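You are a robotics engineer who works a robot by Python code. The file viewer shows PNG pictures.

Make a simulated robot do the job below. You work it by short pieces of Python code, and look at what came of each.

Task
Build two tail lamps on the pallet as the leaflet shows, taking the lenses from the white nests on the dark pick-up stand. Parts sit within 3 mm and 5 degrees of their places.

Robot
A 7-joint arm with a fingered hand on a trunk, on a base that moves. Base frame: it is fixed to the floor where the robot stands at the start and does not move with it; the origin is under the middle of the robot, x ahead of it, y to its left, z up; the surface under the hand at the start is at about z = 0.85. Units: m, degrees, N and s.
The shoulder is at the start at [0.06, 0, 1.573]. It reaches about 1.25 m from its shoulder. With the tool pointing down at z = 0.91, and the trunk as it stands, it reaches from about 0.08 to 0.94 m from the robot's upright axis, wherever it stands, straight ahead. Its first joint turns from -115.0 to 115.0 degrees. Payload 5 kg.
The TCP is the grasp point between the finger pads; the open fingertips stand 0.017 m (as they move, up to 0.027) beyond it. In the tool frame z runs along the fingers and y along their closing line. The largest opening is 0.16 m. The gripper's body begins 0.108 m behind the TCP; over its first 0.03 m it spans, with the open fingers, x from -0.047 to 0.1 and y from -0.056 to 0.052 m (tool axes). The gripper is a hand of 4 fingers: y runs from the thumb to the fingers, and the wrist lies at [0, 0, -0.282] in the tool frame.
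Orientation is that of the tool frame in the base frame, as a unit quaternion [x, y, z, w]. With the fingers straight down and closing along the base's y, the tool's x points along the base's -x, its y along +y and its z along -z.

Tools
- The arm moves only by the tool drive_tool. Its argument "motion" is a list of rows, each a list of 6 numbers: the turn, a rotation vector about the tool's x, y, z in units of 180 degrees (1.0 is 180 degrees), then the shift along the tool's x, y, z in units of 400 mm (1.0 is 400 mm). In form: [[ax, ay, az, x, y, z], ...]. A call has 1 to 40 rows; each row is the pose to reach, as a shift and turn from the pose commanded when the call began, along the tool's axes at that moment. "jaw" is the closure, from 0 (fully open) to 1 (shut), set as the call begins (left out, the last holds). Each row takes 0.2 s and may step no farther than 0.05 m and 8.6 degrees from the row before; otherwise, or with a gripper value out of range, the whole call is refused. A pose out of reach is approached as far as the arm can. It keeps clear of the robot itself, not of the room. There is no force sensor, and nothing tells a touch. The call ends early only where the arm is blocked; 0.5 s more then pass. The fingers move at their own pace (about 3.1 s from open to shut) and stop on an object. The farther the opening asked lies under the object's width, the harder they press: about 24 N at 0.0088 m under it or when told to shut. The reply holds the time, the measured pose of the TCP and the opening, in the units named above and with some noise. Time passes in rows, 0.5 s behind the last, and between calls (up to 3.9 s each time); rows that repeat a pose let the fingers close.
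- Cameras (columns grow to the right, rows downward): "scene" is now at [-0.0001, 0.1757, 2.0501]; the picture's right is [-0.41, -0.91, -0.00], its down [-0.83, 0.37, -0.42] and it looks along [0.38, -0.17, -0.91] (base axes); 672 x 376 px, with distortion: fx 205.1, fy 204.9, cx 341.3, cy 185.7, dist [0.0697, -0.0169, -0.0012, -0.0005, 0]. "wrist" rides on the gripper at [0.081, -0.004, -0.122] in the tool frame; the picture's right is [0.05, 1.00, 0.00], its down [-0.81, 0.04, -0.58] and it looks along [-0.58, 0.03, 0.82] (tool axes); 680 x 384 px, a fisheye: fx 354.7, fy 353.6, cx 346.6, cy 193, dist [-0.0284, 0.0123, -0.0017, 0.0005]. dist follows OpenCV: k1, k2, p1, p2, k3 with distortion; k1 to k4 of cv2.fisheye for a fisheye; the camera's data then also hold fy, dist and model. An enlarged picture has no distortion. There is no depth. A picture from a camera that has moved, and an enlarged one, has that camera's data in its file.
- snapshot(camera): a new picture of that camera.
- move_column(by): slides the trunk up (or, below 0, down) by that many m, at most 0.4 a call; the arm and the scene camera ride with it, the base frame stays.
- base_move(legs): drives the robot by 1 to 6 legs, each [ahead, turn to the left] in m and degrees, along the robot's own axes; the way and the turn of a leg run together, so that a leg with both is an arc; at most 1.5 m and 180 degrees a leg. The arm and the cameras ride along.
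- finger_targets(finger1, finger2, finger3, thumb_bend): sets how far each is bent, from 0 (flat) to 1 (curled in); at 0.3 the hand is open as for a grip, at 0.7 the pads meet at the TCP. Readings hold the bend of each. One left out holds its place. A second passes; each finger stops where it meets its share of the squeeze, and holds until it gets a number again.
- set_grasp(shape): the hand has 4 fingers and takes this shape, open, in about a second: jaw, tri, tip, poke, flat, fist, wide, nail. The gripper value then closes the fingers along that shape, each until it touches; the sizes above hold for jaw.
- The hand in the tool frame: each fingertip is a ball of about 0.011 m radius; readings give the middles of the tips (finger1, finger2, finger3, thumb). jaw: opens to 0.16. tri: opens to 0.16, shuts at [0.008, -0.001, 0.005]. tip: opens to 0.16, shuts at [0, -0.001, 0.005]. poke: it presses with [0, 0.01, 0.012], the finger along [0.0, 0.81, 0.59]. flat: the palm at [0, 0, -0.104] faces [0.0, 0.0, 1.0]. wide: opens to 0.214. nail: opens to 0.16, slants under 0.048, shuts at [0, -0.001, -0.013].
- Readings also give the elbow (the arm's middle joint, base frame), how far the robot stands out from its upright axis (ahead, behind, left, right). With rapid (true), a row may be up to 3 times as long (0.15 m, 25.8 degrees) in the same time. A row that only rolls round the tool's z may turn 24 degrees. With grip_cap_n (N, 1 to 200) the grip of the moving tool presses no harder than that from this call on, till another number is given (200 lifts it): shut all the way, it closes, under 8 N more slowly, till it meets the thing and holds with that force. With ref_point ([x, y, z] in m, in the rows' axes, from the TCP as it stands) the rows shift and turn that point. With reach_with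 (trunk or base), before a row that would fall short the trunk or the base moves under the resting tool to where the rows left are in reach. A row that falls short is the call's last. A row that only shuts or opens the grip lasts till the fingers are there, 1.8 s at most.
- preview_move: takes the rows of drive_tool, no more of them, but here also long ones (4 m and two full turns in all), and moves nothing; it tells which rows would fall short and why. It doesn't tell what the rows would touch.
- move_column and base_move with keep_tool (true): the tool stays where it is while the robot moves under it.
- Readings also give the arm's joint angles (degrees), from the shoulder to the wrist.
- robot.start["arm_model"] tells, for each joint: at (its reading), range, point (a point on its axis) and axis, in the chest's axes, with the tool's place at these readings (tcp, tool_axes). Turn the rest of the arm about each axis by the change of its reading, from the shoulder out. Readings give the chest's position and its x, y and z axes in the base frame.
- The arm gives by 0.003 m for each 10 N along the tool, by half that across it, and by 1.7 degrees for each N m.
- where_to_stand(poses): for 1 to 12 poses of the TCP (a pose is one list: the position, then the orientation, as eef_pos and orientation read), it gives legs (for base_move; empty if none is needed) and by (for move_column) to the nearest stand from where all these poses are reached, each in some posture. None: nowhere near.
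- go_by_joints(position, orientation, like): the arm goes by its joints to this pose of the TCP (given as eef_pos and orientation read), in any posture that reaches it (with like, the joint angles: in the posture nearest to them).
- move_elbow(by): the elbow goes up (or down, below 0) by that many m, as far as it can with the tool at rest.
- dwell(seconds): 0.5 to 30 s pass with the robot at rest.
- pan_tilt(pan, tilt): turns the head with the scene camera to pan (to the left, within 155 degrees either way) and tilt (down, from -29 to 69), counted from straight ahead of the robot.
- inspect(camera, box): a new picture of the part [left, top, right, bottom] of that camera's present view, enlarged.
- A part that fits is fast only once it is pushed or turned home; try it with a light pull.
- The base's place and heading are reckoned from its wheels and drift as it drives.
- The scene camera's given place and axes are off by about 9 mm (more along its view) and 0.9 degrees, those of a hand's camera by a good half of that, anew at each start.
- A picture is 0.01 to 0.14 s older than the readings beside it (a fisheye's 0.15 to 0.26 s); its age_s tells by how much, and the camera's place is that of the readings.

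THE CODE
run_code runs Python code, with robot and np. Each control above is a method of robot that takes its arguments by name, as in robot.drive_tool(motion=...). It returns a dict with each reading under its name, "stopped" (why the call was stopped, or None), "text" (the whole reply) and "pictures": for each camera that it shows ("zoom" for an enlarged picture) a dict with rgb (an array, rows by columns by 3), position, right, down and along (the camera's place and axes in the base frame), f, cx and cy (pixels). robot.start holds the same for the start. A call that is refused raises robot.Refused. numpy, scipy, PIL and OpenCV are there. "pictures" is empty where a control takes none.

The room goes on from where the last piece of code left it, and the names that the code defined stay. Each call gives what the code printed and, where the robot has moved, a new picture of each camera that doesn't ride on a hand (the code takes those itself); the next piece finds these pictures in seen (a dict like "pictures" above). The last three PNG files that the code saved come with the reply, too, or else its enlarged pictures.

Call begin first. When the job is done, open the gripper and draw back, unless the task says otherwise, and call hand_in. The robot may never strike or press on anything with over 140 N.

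Request:
begin()

```text
The code runs in /workdir/runs/start0.
time_s: 0.0
eef_pos: [0.4956, -0.5646, 1.2326]
orientation: [0.0, 1.0, -0.001, 0.0]
width: 0.1597
shape: jaw
bend: [0.3, 0.3, 0.3, 0.3]
fingertips: [[0.0303, 0.09, 0.0075], [0.0006, 0.0904, 0.007], [-0.0292, 0.0893, 0.0067], [0.0003, -0.0918, 0.0038]]
joint angles: [65.6, 51.2, 18.7, 94.8, -23.9, 38.0, -124.4]
elbow: [0.2424, -0.371, 1.855]
trunk travel left (down, up): [-0.928, 0.062]
robot x, y, heading: [-0.0027, -0.0014, -0.2]
stands out: [0.564, 0.31, 0.35, 0.672]
chest position: [0.0013, -0.0006, 1.573]
chest axes: [[1.0, 0.0, -0.0001], [0.0, 1.0, 0.0002], [0.0001, -0.0002, 1.0]]
head pan, tilt: [-24.3, 65.3]
at 0 s; pictures: scene
```

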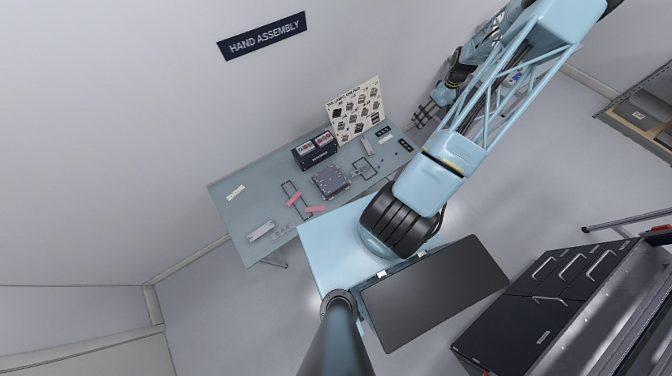

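```python
print(robot.start.keys())
print(robot.start['arm_model'])
p=robot.start['pictures']['scene']
print({k:v for k,v in p.items() if k!='rgb'})
from PIL import Image
def save(r,name,cam=None):
    pics=r['pictures']
    k=cam or list(pics.keys())[0]
    Image.fromarray(pics[k]['rgb']).save(name)
    return pics[k]
r=robot.inspect(camera='scene',box=[310,70,400,150]); z=save(r,'z1.png'); print(z['rgb'].shape,{k:v for k,v in z.items() if k!='rgb'})
r=robot.inspect(camera='scene',box=[270,120,430,220]); z=save(r,'z2.png')
r=robot.inspect(camera='scene',box=[200,160,350,270]); z=save(r,'z3.png')
```

```text
dict_keys(['stopped', 'text', 'time_s', 'eef_pos', 'orientation', 'width', 'shape', 'bend', 'fingertips', 'joint angles', 'elbow', 'trunk travel left (down, up)', 'robot x, y, heading', 'stands out', 'chest position', 'chest axes', 'head pan, tilt', 'pictures', 'arm_model'])
{'at': [65.6, 51.21, 18.71, 94.75, -23.86, 38.0, -124.41], 'range': [[-112.0, 112.0], [-18.0, 155.0], [-147.0, 147.0], [2.0, 147.0], [-164.0, 164.0], [-115.0, 115.0], [-172.0, 172.0]], 'point': [[0.0599, 0.0003, -0.0999], [0.0599, 0.0003, 0.0001], [0.1081, -0.106, 0.0939], [0.2439, -0.3716, 0.281], [0.3347, -0.4549, 0.1892], [0.4941, -0.5639, -0.0576], [0.4942, -0.5639, -0.1276]], 'axis': [[0.0001, -0.0002, -1.0], [0.9107, 0.4132, 0.0], [0.322, -0.7097, 0.6266], [0.7795, 0.5743, 0.25], [0.5087, -0.3477, -0.7876], [0.565, 0.8251, 0.0007], [0.001, 0.0002, -1.0]], 'slides': [False, False, False, False, False, False, False], 'tcp': [0.4944, -0.5638, -0.3393], 'tool_axes': [[-1.0, -0.0001, -0.001], [-0.0001, 1.0, 0.0002], [0.001, 0.0002, -1.0]]}
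{'position': array([-1.0000e-04,  1.7570e-01,  2.0501e+00]), 'right': array([-4.119e-01, -9.112e-01, -1.000e-04]), 'down': array([-0.8278,  0.3743, -0.418 ]), 'along': array([ 0.3809, -0.1721, -0.9084]), 'f': 205.1, 'cx': 341.3, 'cy': 185.7, 'fy': 204.9, 'dist': array([ 0.0697, -0.0169, -0.0012, -0.0005,  0.    ]), 'model': 'radial', 'age_s': 0.045}
(378, 672, 3) {'position': array([-1.0000e-04,  1.7570e-01,  2.0501e+00]), 'right': array([-4.119e-01, -9.112e-01, -1.000e-04]), 'down': array([-0.8278,  0.3743, -0.418 ]), 'along': array([ 0.3809, -0.1721, -0.9084]), 'f': 993.8, 'cx': 270.2, 'cy': 549.2, 'age_s': 0.045}
at 0 s; pictures: z1.png, z2.png, z3.png
```

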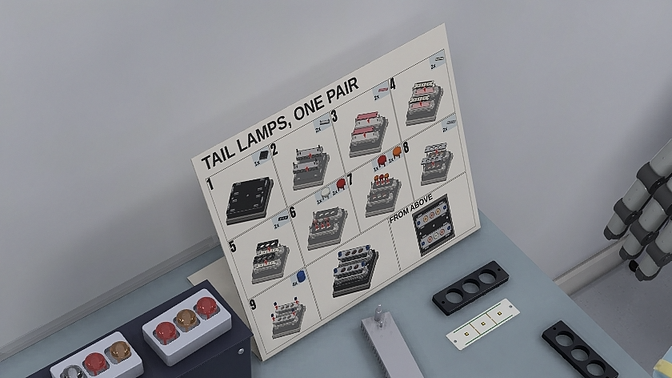

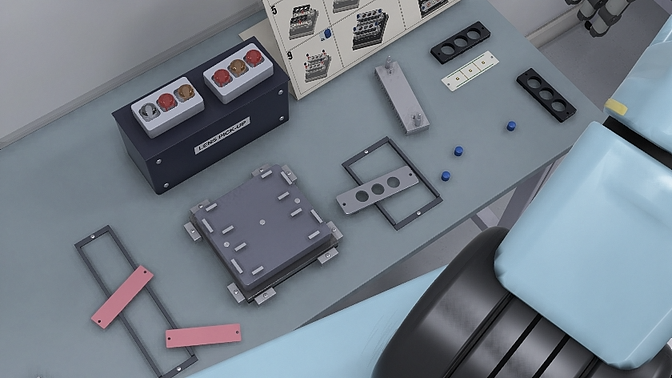

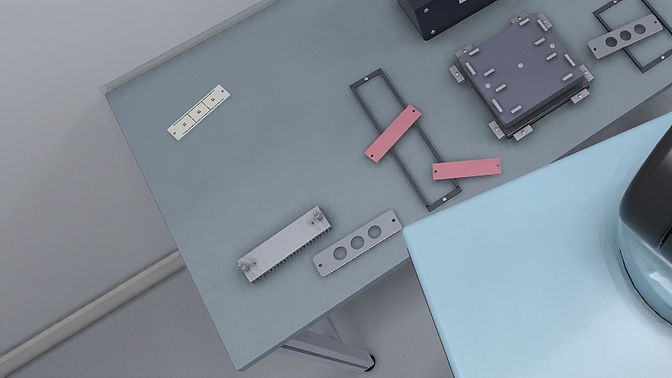

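```python
r=robot.inspect(camera='scene',box=[325,75,390,148]); z=save(r,'z1.png'); print(z['rgb'].shape,z['f'])
r=robot.snapshot(camera='wrist'); z=save(r,'w.png'); print({k:v for k,v in z.items() if k!='rgb'})
print(r['text'])
```

```text
(378, 672, 3) 1089.3
{'position': array([ 0.4138, -0.5694,  1.3542]), 'right': array([-0.0521,  0.9987,  0.0015]), 'down': array([0.8151, 0.0417, 0.5779]), 'along': array([ 0.577 ,  0.0314, -0.8161]), 'f': 354.7, 'cx': 346.6, 'cy': 193.0, 'fy': 353.6, 'dist': array([-0.0284,  0.0123, -0.0017,  0.0005]), 'model': 'fisheye', 'age_s': 0.179}
taken
at 0 s; pictures: z1.png, w.png
```

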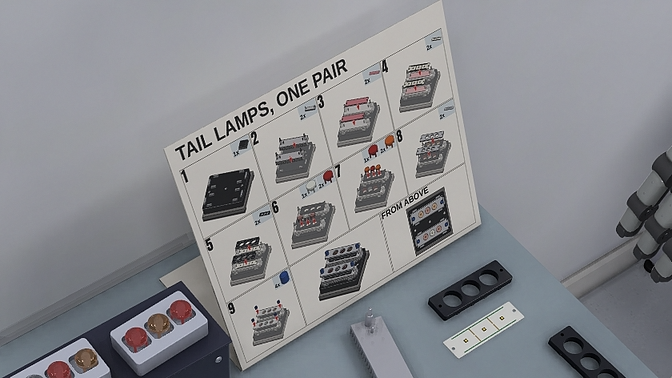

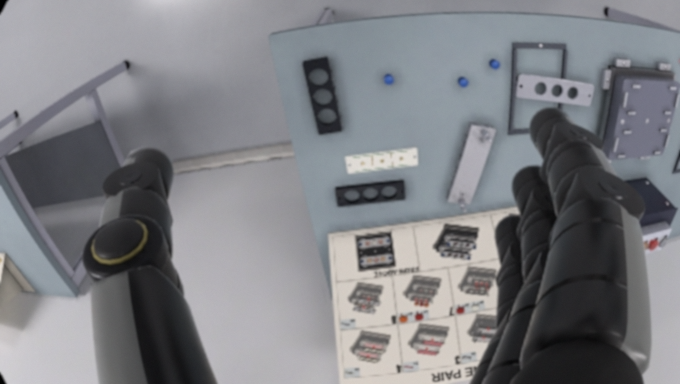

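```python
import cv2
from scipy.spatial.transform import Rotation as Ro
np.set_printoptions(precision=4,suppress=True,linewidth=160)
def ray(p,u,v):
    fx=p['f']; fy=p.get('fy',fx)
    K=np.array([[fx,0,p['cx']],[0,fy,p['cy']],[0,0,1.]])
    pt=np.array([[[u,v]]],float)
    m=p.get('model')
    if m=='fisheye': x,y=cv2.fisheye.undistortPoints(pt,K,np.array(p['dist'],float))[0,0]
    elif m=='radial': x,y=cv2.undistortPoints(pt,K,np.array(p['dist'],float))[0,0]
    else: x,y=(u-p['cx'])/fx,(v-p['cy'])/fy
    d=x*np.array(p['right'])+y*np.array(p['down'])+np.array(p['along'])
    return d/np.linalg.norm(d)
def hit(p,u,v,z):
    d=ray(p,u,v); o=np.array(p['position']); return o+d*(z-o[2])/d[2]
def proj(p,P):
    P=np.atleast_2d(np.array(P,float)); q=P-np.array(p['position'])
    c=np.stack([q@np.array(p['right']),q@np.array(p['down']),q@np.array(p['along'])],1)
    fx=p['f']; fy=p.get('fy',fx); m=p.get('model')
    x=c[:,0]/c[:,2]; y=c[:,1]/c[:,2]
    if m=='fisheye':
        rr=np.hypot(c[:,0],c[:,1]); th=np.arctan2(rr,c[:,2]); k=p['dist']
        thd=th*(1+k[0]*th**2+k[1]*th**4+k[2]*th**6+k[3]*th**8)
        x=c[:,0]/np.maximum(rr,1e-12)*thd; y=c[:,1]/np.maximum(rr,1e-12)*thd
    elif m=='radial':
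        k=p['dist']; r2=x*x+y*y; s=1+k[0]*r2+k[1]*r2**2+k[4]*r2**3
        x,y=x*s+2*k[2]*x*y+k[3]*(r2+2*x*x), y*s+k[2]*(r2+2*y*y)+2*k[3]*x*y
    return np.stack([fx*x+p['cx'],fy*y+p['cy']],1)
def tri(obs):
    A=np.zeros((3,3)); b=np.zeros(3)
    for p,u,v in obs:
        d=ray(p,u,v); M=np.eye(3)-np.outer(d,d); A+=M; b+=M@np.array(p['position'])
    X=np.linalg.solve(A,b)
    return X,[float(np.linalg.norm((np.eye(3)-np.outer(ray(p,u,v),ray(p,u,v)))@(X-np.array(p['position'])))) for p,u,v in obs]
S0=robot.start['pictures']['scene']; W0=z
for n,(u,v) in dict(tabFL=(246,268),tabBL=(207,187),pallet=(331,181),leafL=(339,146),leafR=(386,118),blue1=(377,163),blue2=(380,157),blue3=(396,154),led1=(235,192),hs1=(261,231),hs2=(367,146),blk=(406,145),stand=(315,147)).items():
    print(n,hit(S0,u,v,0.85))
print(tri([(S0,396,153.5),(W0,389,79)]))
print(tri([(S0,377.5,164.5),(W0,494,63)]))
```

```text
tabFL [0.2712 0.6109 0.85  ]
tabBL [0.8404 0.7179 0.85  ]
pallet [ 0.5614 -0.0045  0.85  ]
leafL [ 0.7907 -0.1639  0.85  ]
leafR [ 0.8744 -0.5875  0.85  ]
blue1 [ 0.5577 -0.3415  0.85  ]
blue2 [ 0.5913 -0.3827  0.85  ]
blue3 [ 0.5669 -0.494   0.85  ]
led1 [0.7366 0.571  0.85  ]
hs1 [0.4311 0.49   0.85  ]
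hs2 [ 0.7091 -0.3434  0.85  ]
blk [ 0.6026 -0.5949  0.85  ]
stand [ 0.852  -0.0067  0.85  ]
(array([ 0.5663, -0.4971,  0.8487]), [0.004468593992570663, 0.004468593992570854])
(array([ 0.528 , -0.3372,  0.8581]), [0.013582056924260868, 0.013582056924260972])
at 0 s; pictures: none, as the robot has not moved
```

```python
import time
st={'r':robot.start}
def upd(r):
    if 'eef_pos' in r: st['r']=r
    return r
def meas():
    r=st['r']; return np.array(r['eef_pos'],float),Ro.from_quat(r['orientation'])
cmd={'p':meas()[0],'R':meas()[1]}
R0=Ro.from_quat([0,1,0,0])
def RZ(yaw,pitch=0,roll=0):
    # yaw about base z; pitch>0 tips the fingers towards the camera's looking side (tool -x)
    return Ro.from_euler('z',yaw,degrees=True)*Ro.from_euler('y',-pitch,degrees=True)*Ro.from_euler('x',roll,degrees=True)*R0
def rows_for(wps,step=0.04,astep=7.5):
    p0,Rc=cmd['p'],cmd['R']; rows=[]; pp,Rp=p0,Rc
    for p,R in wps:
        p=np.array(p,float); R=Rp if R is None else R
        rv=(Rp.inv()*R).as_rotvec()
        n=int(max(1,np.ceil(np.linalg.norm(p-pp)/step-1e-6),np.ceil(np.degrees(np.linalg.norm(rv))/astep-1e-6)))
        for i in range(1,n+1):
            pi=pp+(p-pp)*i/n; Ri=Rp*Ro.from_rotvec(rv*i/n)
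            rows.append((pi,Ri))
        pp,Rp=p,R
    return rows
def enc(rows):
    p0,Rc=cmd['p'],cmd['R']
    return [list(map(float,np.r_[(Rc.inv()*R).as_rotvec()/np.pi,Rc.inv().apply(p-p0)/0.4])) for p,R in rows]
def path(wps,step=0.04,astep=7.5,hold=0,verbose=True,**kw):
    rows=rows_for(wps,step,astep); rows+= [rows[-1]]*hold
    while rows:
        ch,rows=rows[:40],rows[40:]
        r=upd(robot.drive_tool(motion=enc(ch),**kw))
        cmd['p'],cmd['R']=ch[-1]
        pm,Rm=meas()
        if r['stopped']:
            print('STOPPED',r['stopped'],r['text'][:400]); cmd['p'],cmd['R']=pm,Rm; break
    if verbose: print('t',r['time_s'],'pos',pm,'err mm',((pm-cmd['p'])*1000).round(1),'rot err',np.degrees((Rm*cmd['R'].inv()).as_rotvec()).round(2),'w',r['width'])
    return r
def move(p,R=None,**kw): return path([(p,R)],**kw)
def snap(name=None,cam='wrist'):
    r=robot.snapshot(camera=cam); p=r['pictures'][cam]
    if name: Image.fromarray(p['rgb']).save(name)
    return p
def zoom(box,name=None,cam='wrist'):
    r=robot.inspect(camera=cam,box=[int(round(b)) for b in box]); p=list(r['pictures'].values())[0]
    if name: Image.fromarray(p['rgb']).save(name)
    return p
print(robot.preview_move(motion=enc([(np.array([0.62,-0.36,1.15]),RZ(0,25))]))['text'])
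r=move([0.62,-0.36,1.15],RZ(0,25))
print(r['text'])
W1=snap('w.png')
```

```text
every row is in reach
fingertips at the last pose, as now bent (base frame): [[0.595, -0.269, 1.133], [0.622, -0.269, 1.145], [0.649, -0.269, 1.158], [0.621, -0.451, 1.148]]
t 1.9 pos [ 0.6204 -0.3591  1.1522] err mm [0.4 0.9 2.2] rot err [-0.06 -0.07 -0.25] w 0.1597
time_s: 1.9
eef_pos: [0.6204, -0.3591, 1.1522]
orientation: [0.002, 0.976, -0.001, 0.217]
width: 0.1597
shape: jaw
bend: [0.3, 0.3, 0.3, 0.3]
fingertips: [[0.0303, 0.0898, 0.0063], [0.0003, 0.09, 0.0055], [-0.0298, 0.09, 0.0057], [0.0003, -0.0918, 0.0038]]
joint angles: [55.3, 54.2, 19.3, 114.5, -22.1, -5.4, -113.6]
elbow: [0.3175, -0.342, 1.8355]
joints allow a turn about the tool's z of: [360.0, -160.0]
trunk travel left (down, up): [-0.928, 0.062]
robot x, y, heading: [-0.0027, -0.0014, -0.2]
stands out: [0.667, 0.31, 0.35, 0.467]
chest position: [0.0013, -0.0003, 1.573]
chest axes: [[1.0, -0.0001, -0.0001], [0.0001, 1.0, 0.0], [0.0001, 0.0, 1.0]]
head pan, tilt: [-24.3, 65.3]
at 2 s; pictures: scene, w.png
```

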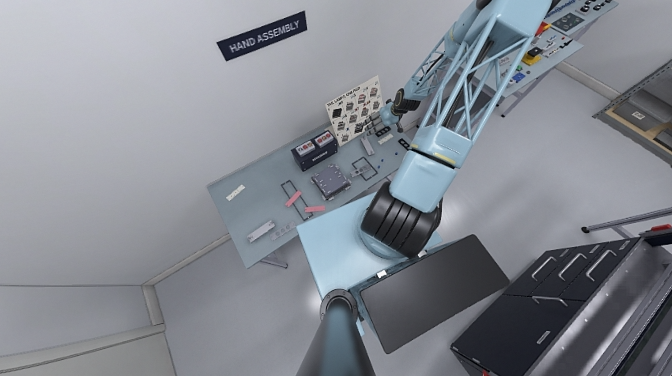

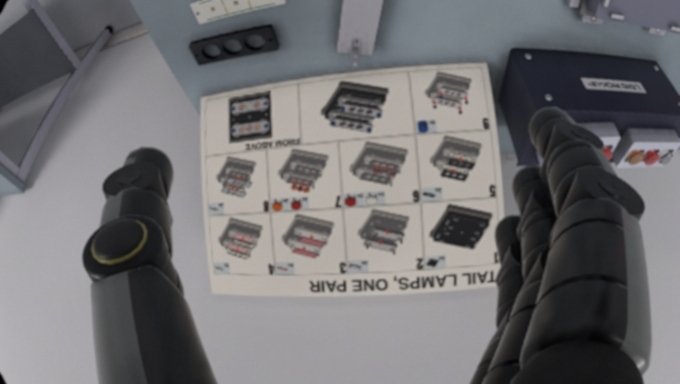

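```python
def zrot(box):
    p=zoom(box); return p['rgb'][::-1,::-1]
a=zrot([345,195,500,282]); b=zrot([200,200,355,287])
print(a.shape)
Image.fromarray(np.vstack([a,b])).resize((1360,1536),Image.LANCZOS).save('l1.png')
a=zrot([345,130,500,217]); b=zrot([200,135,355,222])
Image.fromarray(np.vstack([a,b])).resize((1360,1536),Image.LANCZOS).save('l2.png')
a=zrot([345,58,500,145]); b=zrot([200,70,355,157])
Image.fromarray(np.vstack([a,b])).resize((1360,1536),Image.LANCZOS).save('l3.png')
```

```text
(680, 680, 3)
at 2 s; pictures: l1.png, l2.png, l3.png
```

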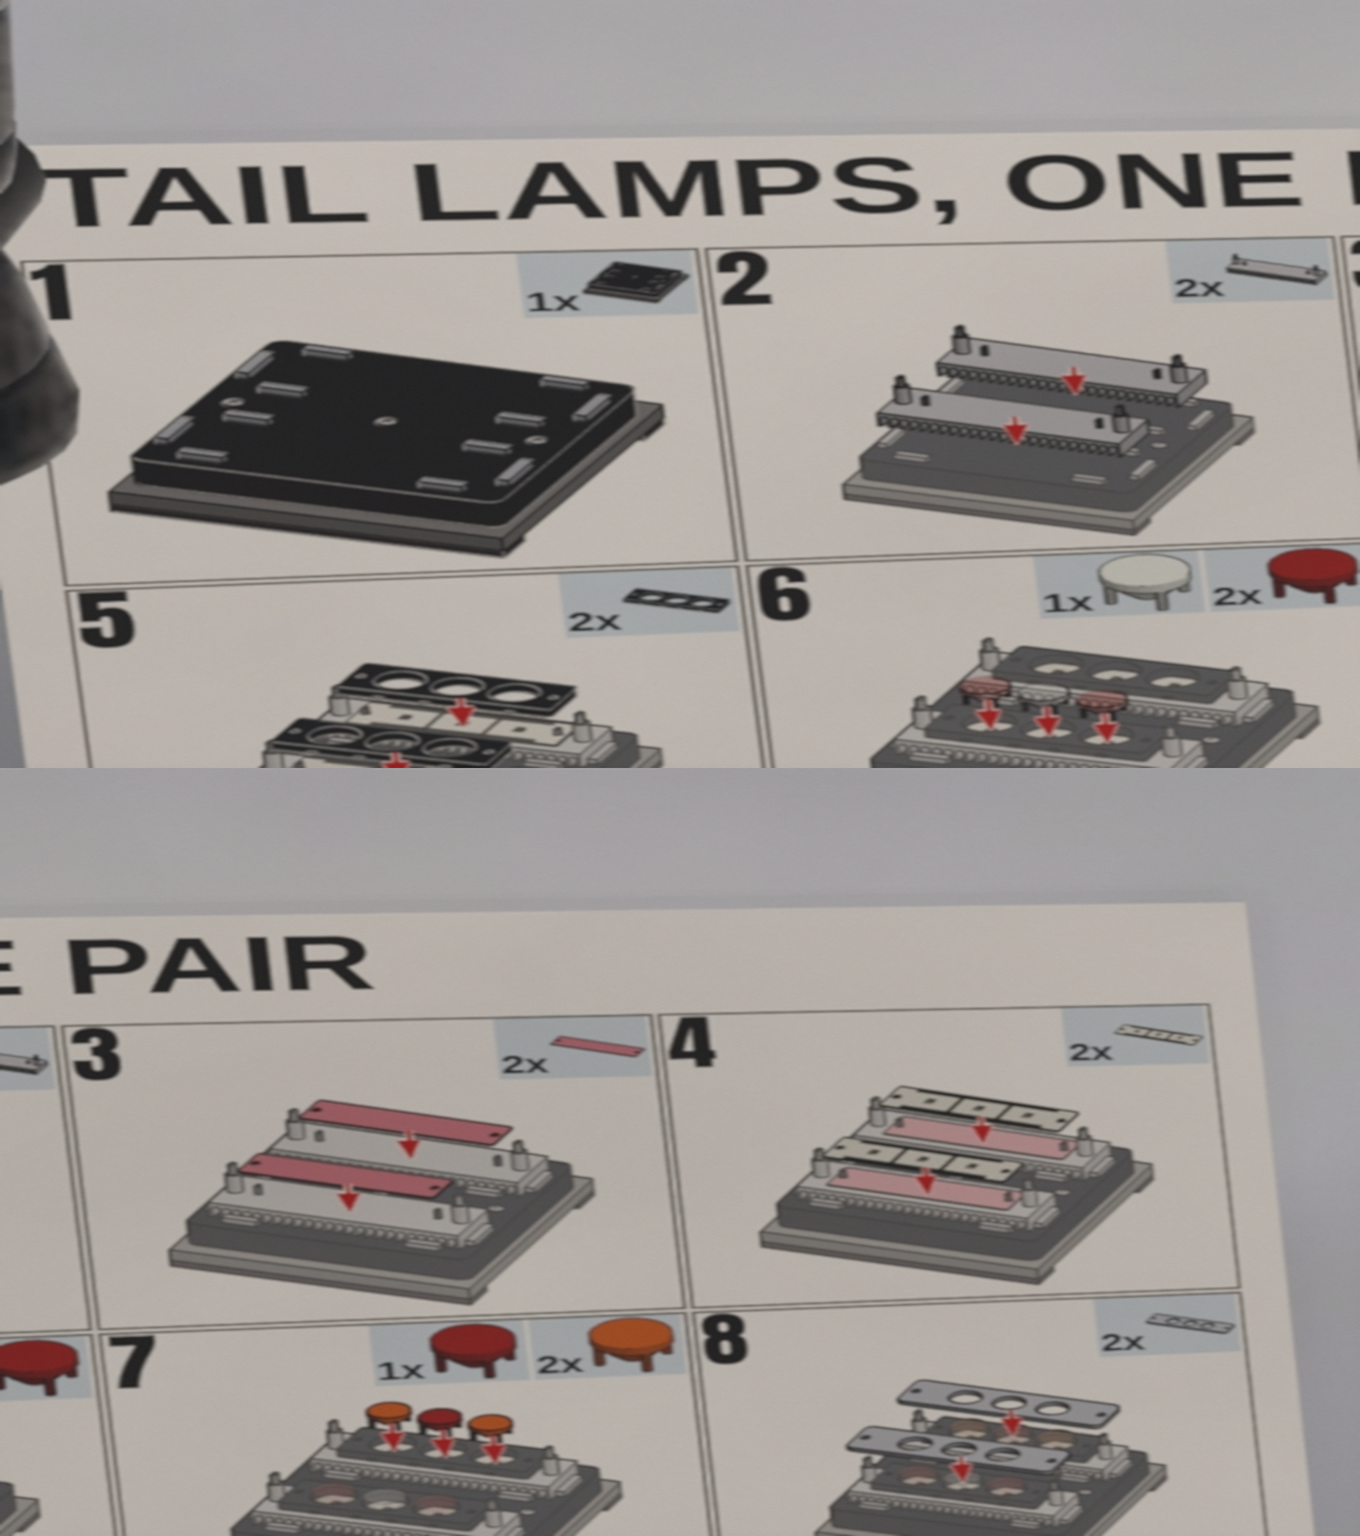

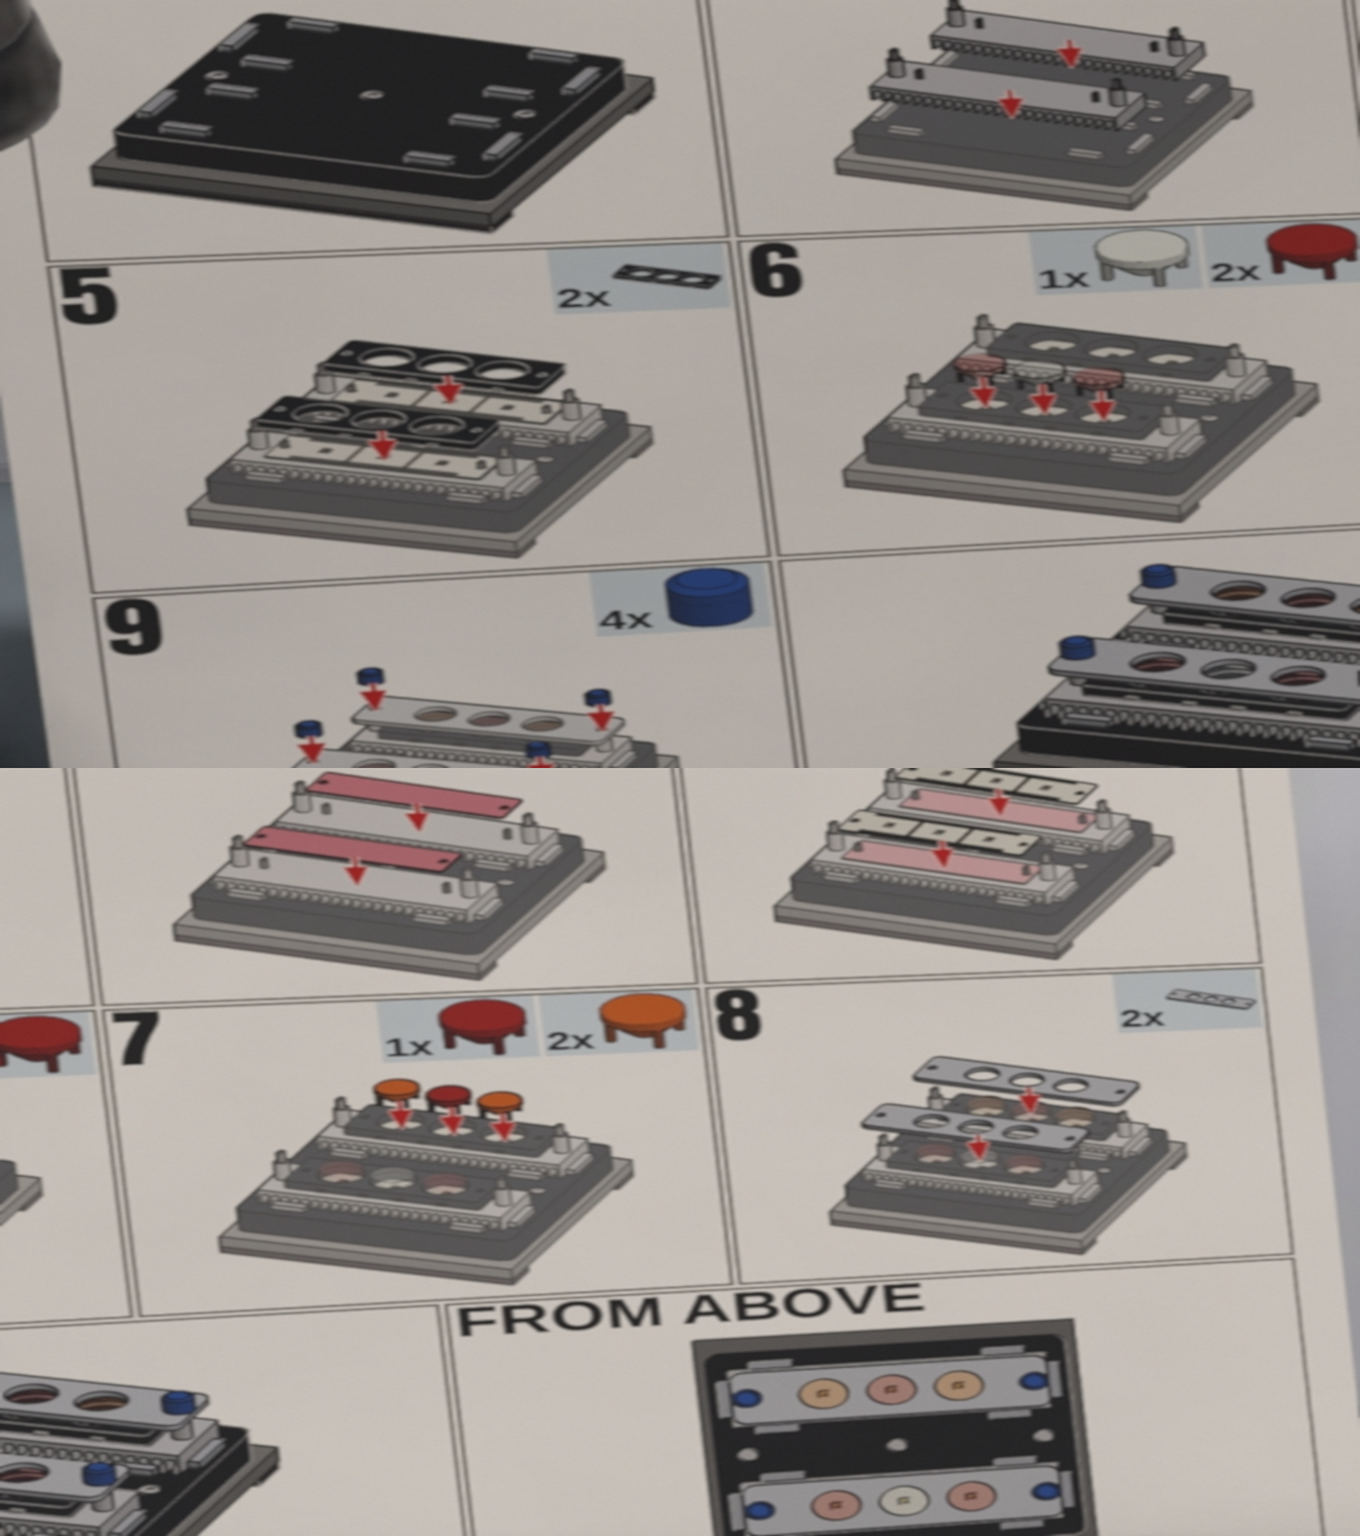

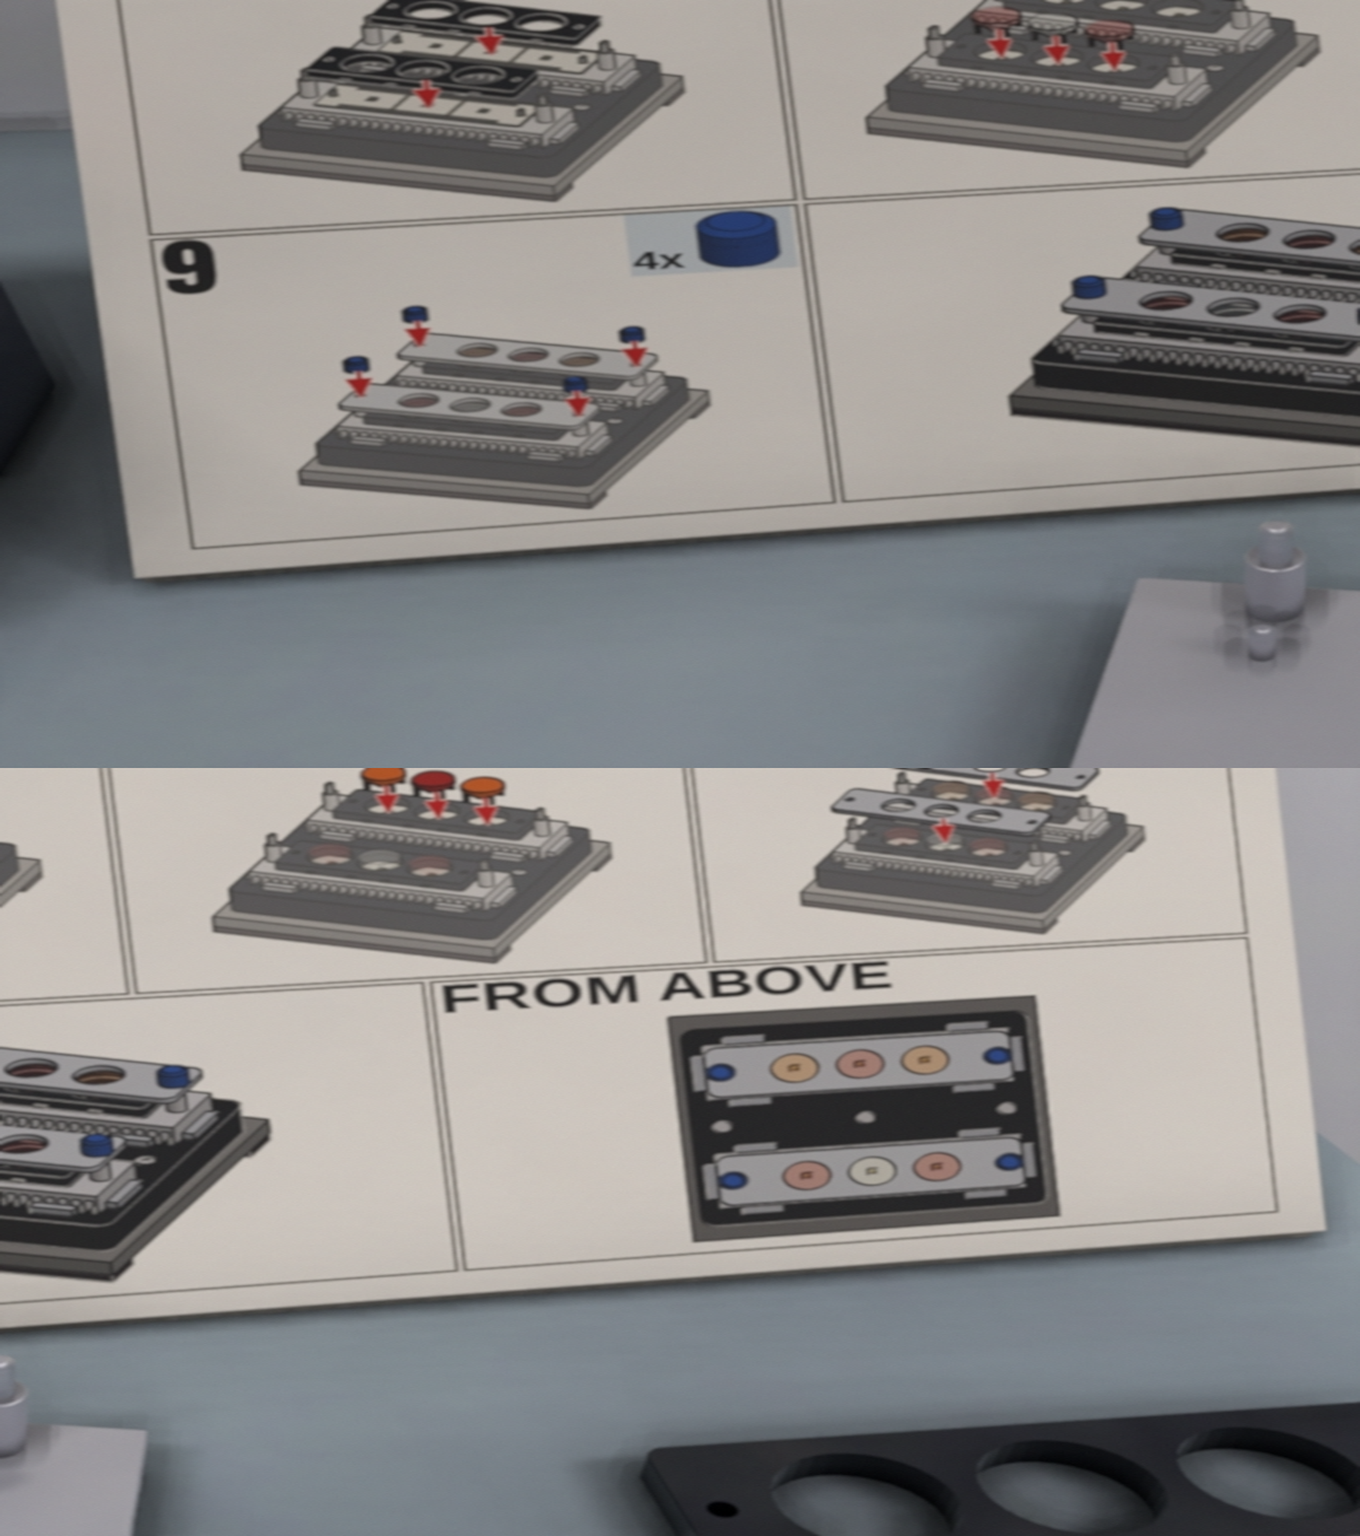

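```python
def zc(u,v,s,rot=True):
    p=zoom([u-s/2,v-s/2,u+s/2,v+s/2]); return p['rgb'][::-1,::-1] if rot else p['rgb']
Image.fromarray(np.hstack([zc(250,116,64),zc(355,105,80)])).save('l1.png')
Image.fromarray(np.hstack([zc(378,175,78),zc(303,178,74)])).save('l2.png')
Image.fromarray(np.hstack([zc(458,165,78),zc(238,240,70)])).save('l3.png')
```

```text
at 2 s; pictures: l1.png, l2.png, l3.png
```

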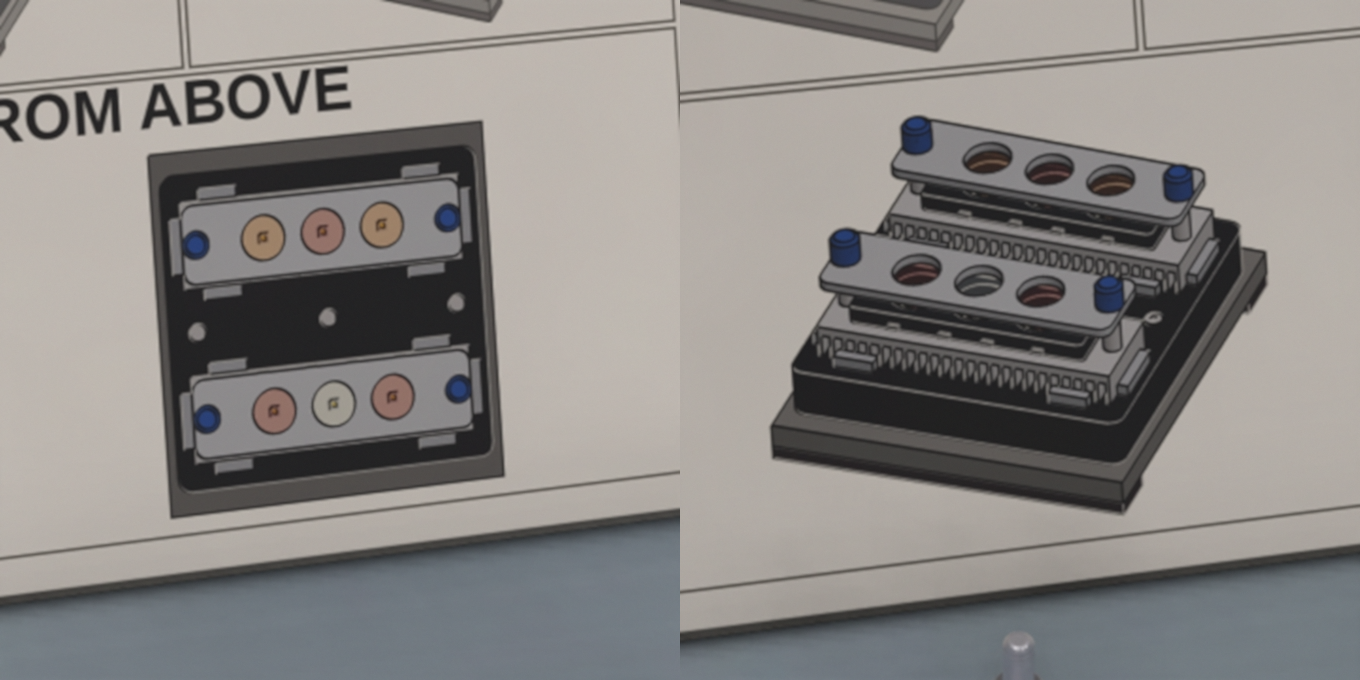

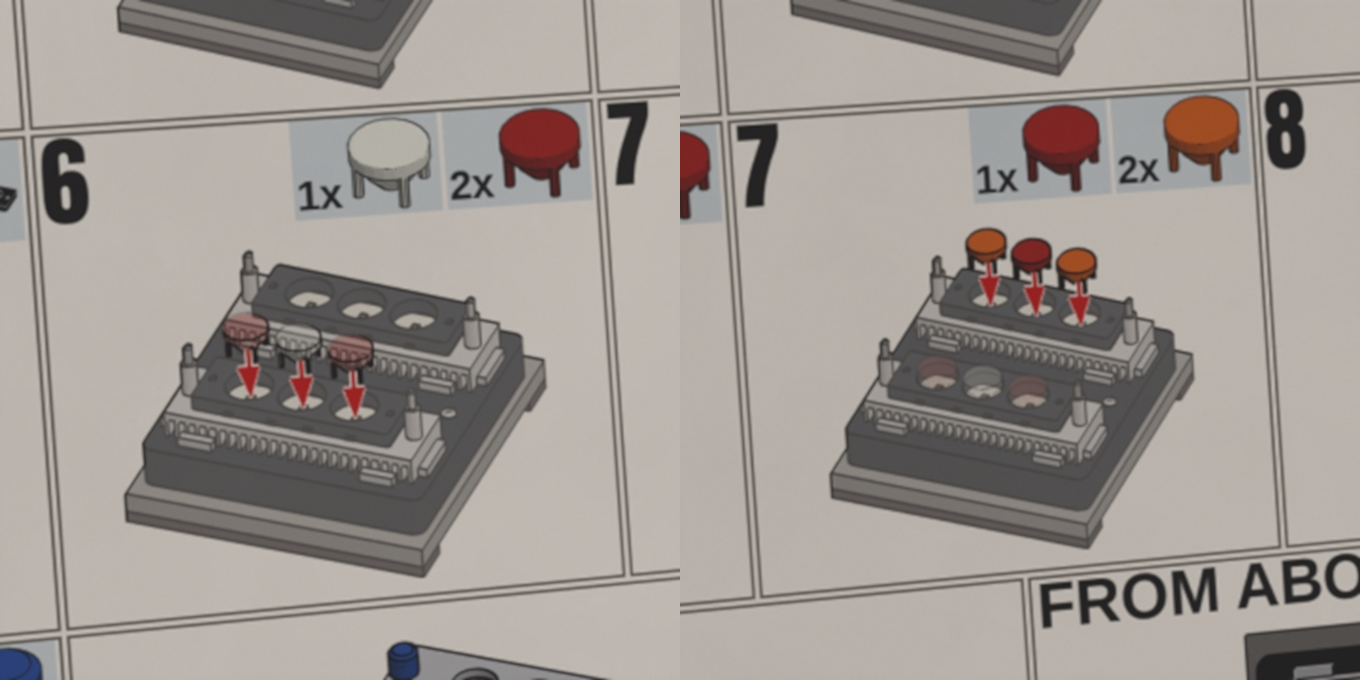

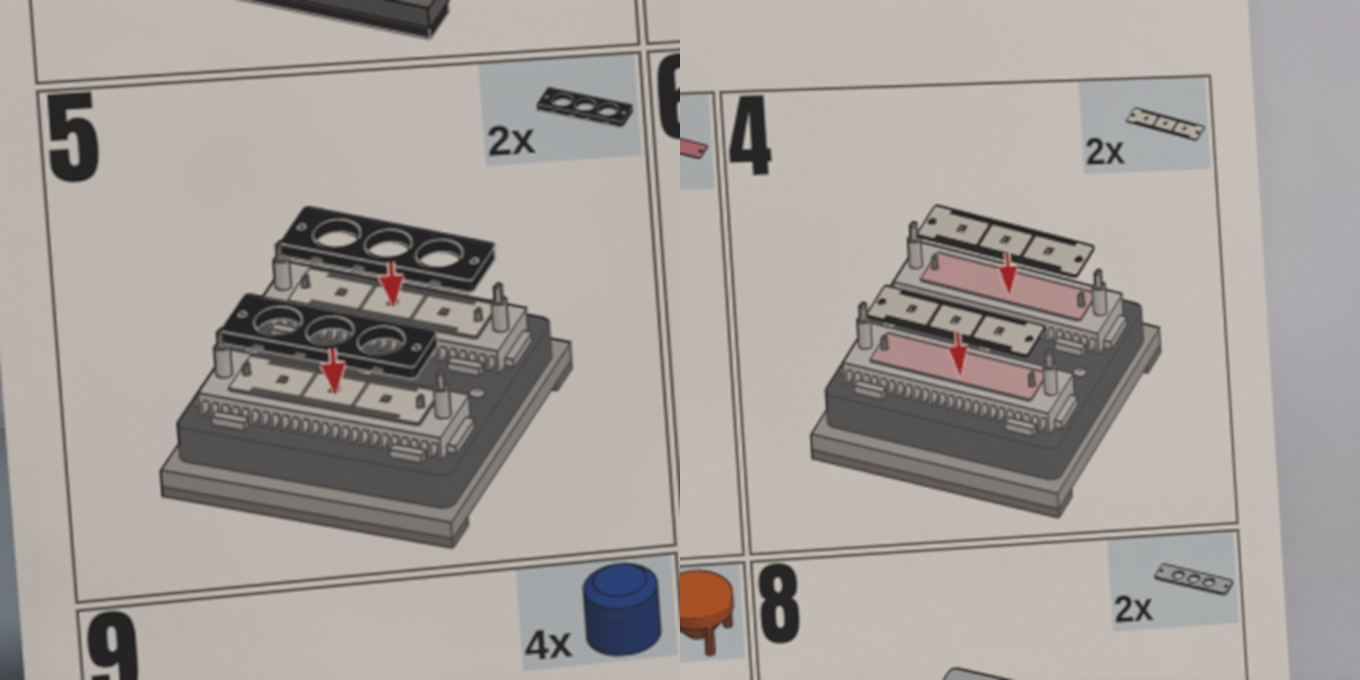

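```python
views=[]
def view(name=None):
    robot.dwell(seconds=0.5) if False else None
    p=snap(name); pm,Rm=meas(); p['tcp']=pm; p['R']=Rm; p['cp']=cmd['p'].copy(); p['cR']=cmd['R']; views.append(p); return p
def up2(ps,name,rot=True,s=2):
    ims=[cv2.resize(p['rgb'][::-1,::-1] if rot else p['rgb'],None,fx=s,fy=s,interpolation=cv2.INTER_CUBIC) for p in ps]
    Image.fromarray(np.vstack(ims)).save(name)
sv=[]
for y in [-0.45,-0.22,0.0,0.22,0.45]:
    move([0.45,y,1.08],RZ(0,-20),hold=1); sv.append(view())
up2(sv[:2],'a.png'); up2(sv[2:4],'b.png'); up2(sv[4:],'c.png')
print(st['r']['joint angles'])
```

```text
t 3.8 pos [ 0.4489 -0.4493  1.0805] err mm [-1.1  0.7  0.5] rot err [ 0.19 -0.19 -0.27] w 0.1597
t 5.6 pos [ 0.4483 -0.2213  1.079 ] err mm [-1.7 -1.3 -1. ] rot err [ 0.07 -0.19 -0.25] w 0.1597
t 7.4 pos [0.4472 0.0014 1.0829] err mm [-2.8  1.4  2.9] rot err [ 0.07 -0.19 -0.25] w 0.1597
t 9.2 pos [0.4462 0.2214 1.0826] err mm [-3.8  1.4  2.6] rot err [ 0.07 -0.19 -0.25] w 0.1597
t 11.1 pos [0.4482 0.4492 1.0846] err mm [-1.8 -0.8  4.6] rot err [-0.13 -0.19 -0.09] w 0.1597
[-32.7, 63.3, 13.3, 97.7, 1.5, 35.0, -50.7]
at 11 s; pictures: scene, a.png, b.png, c.png
```

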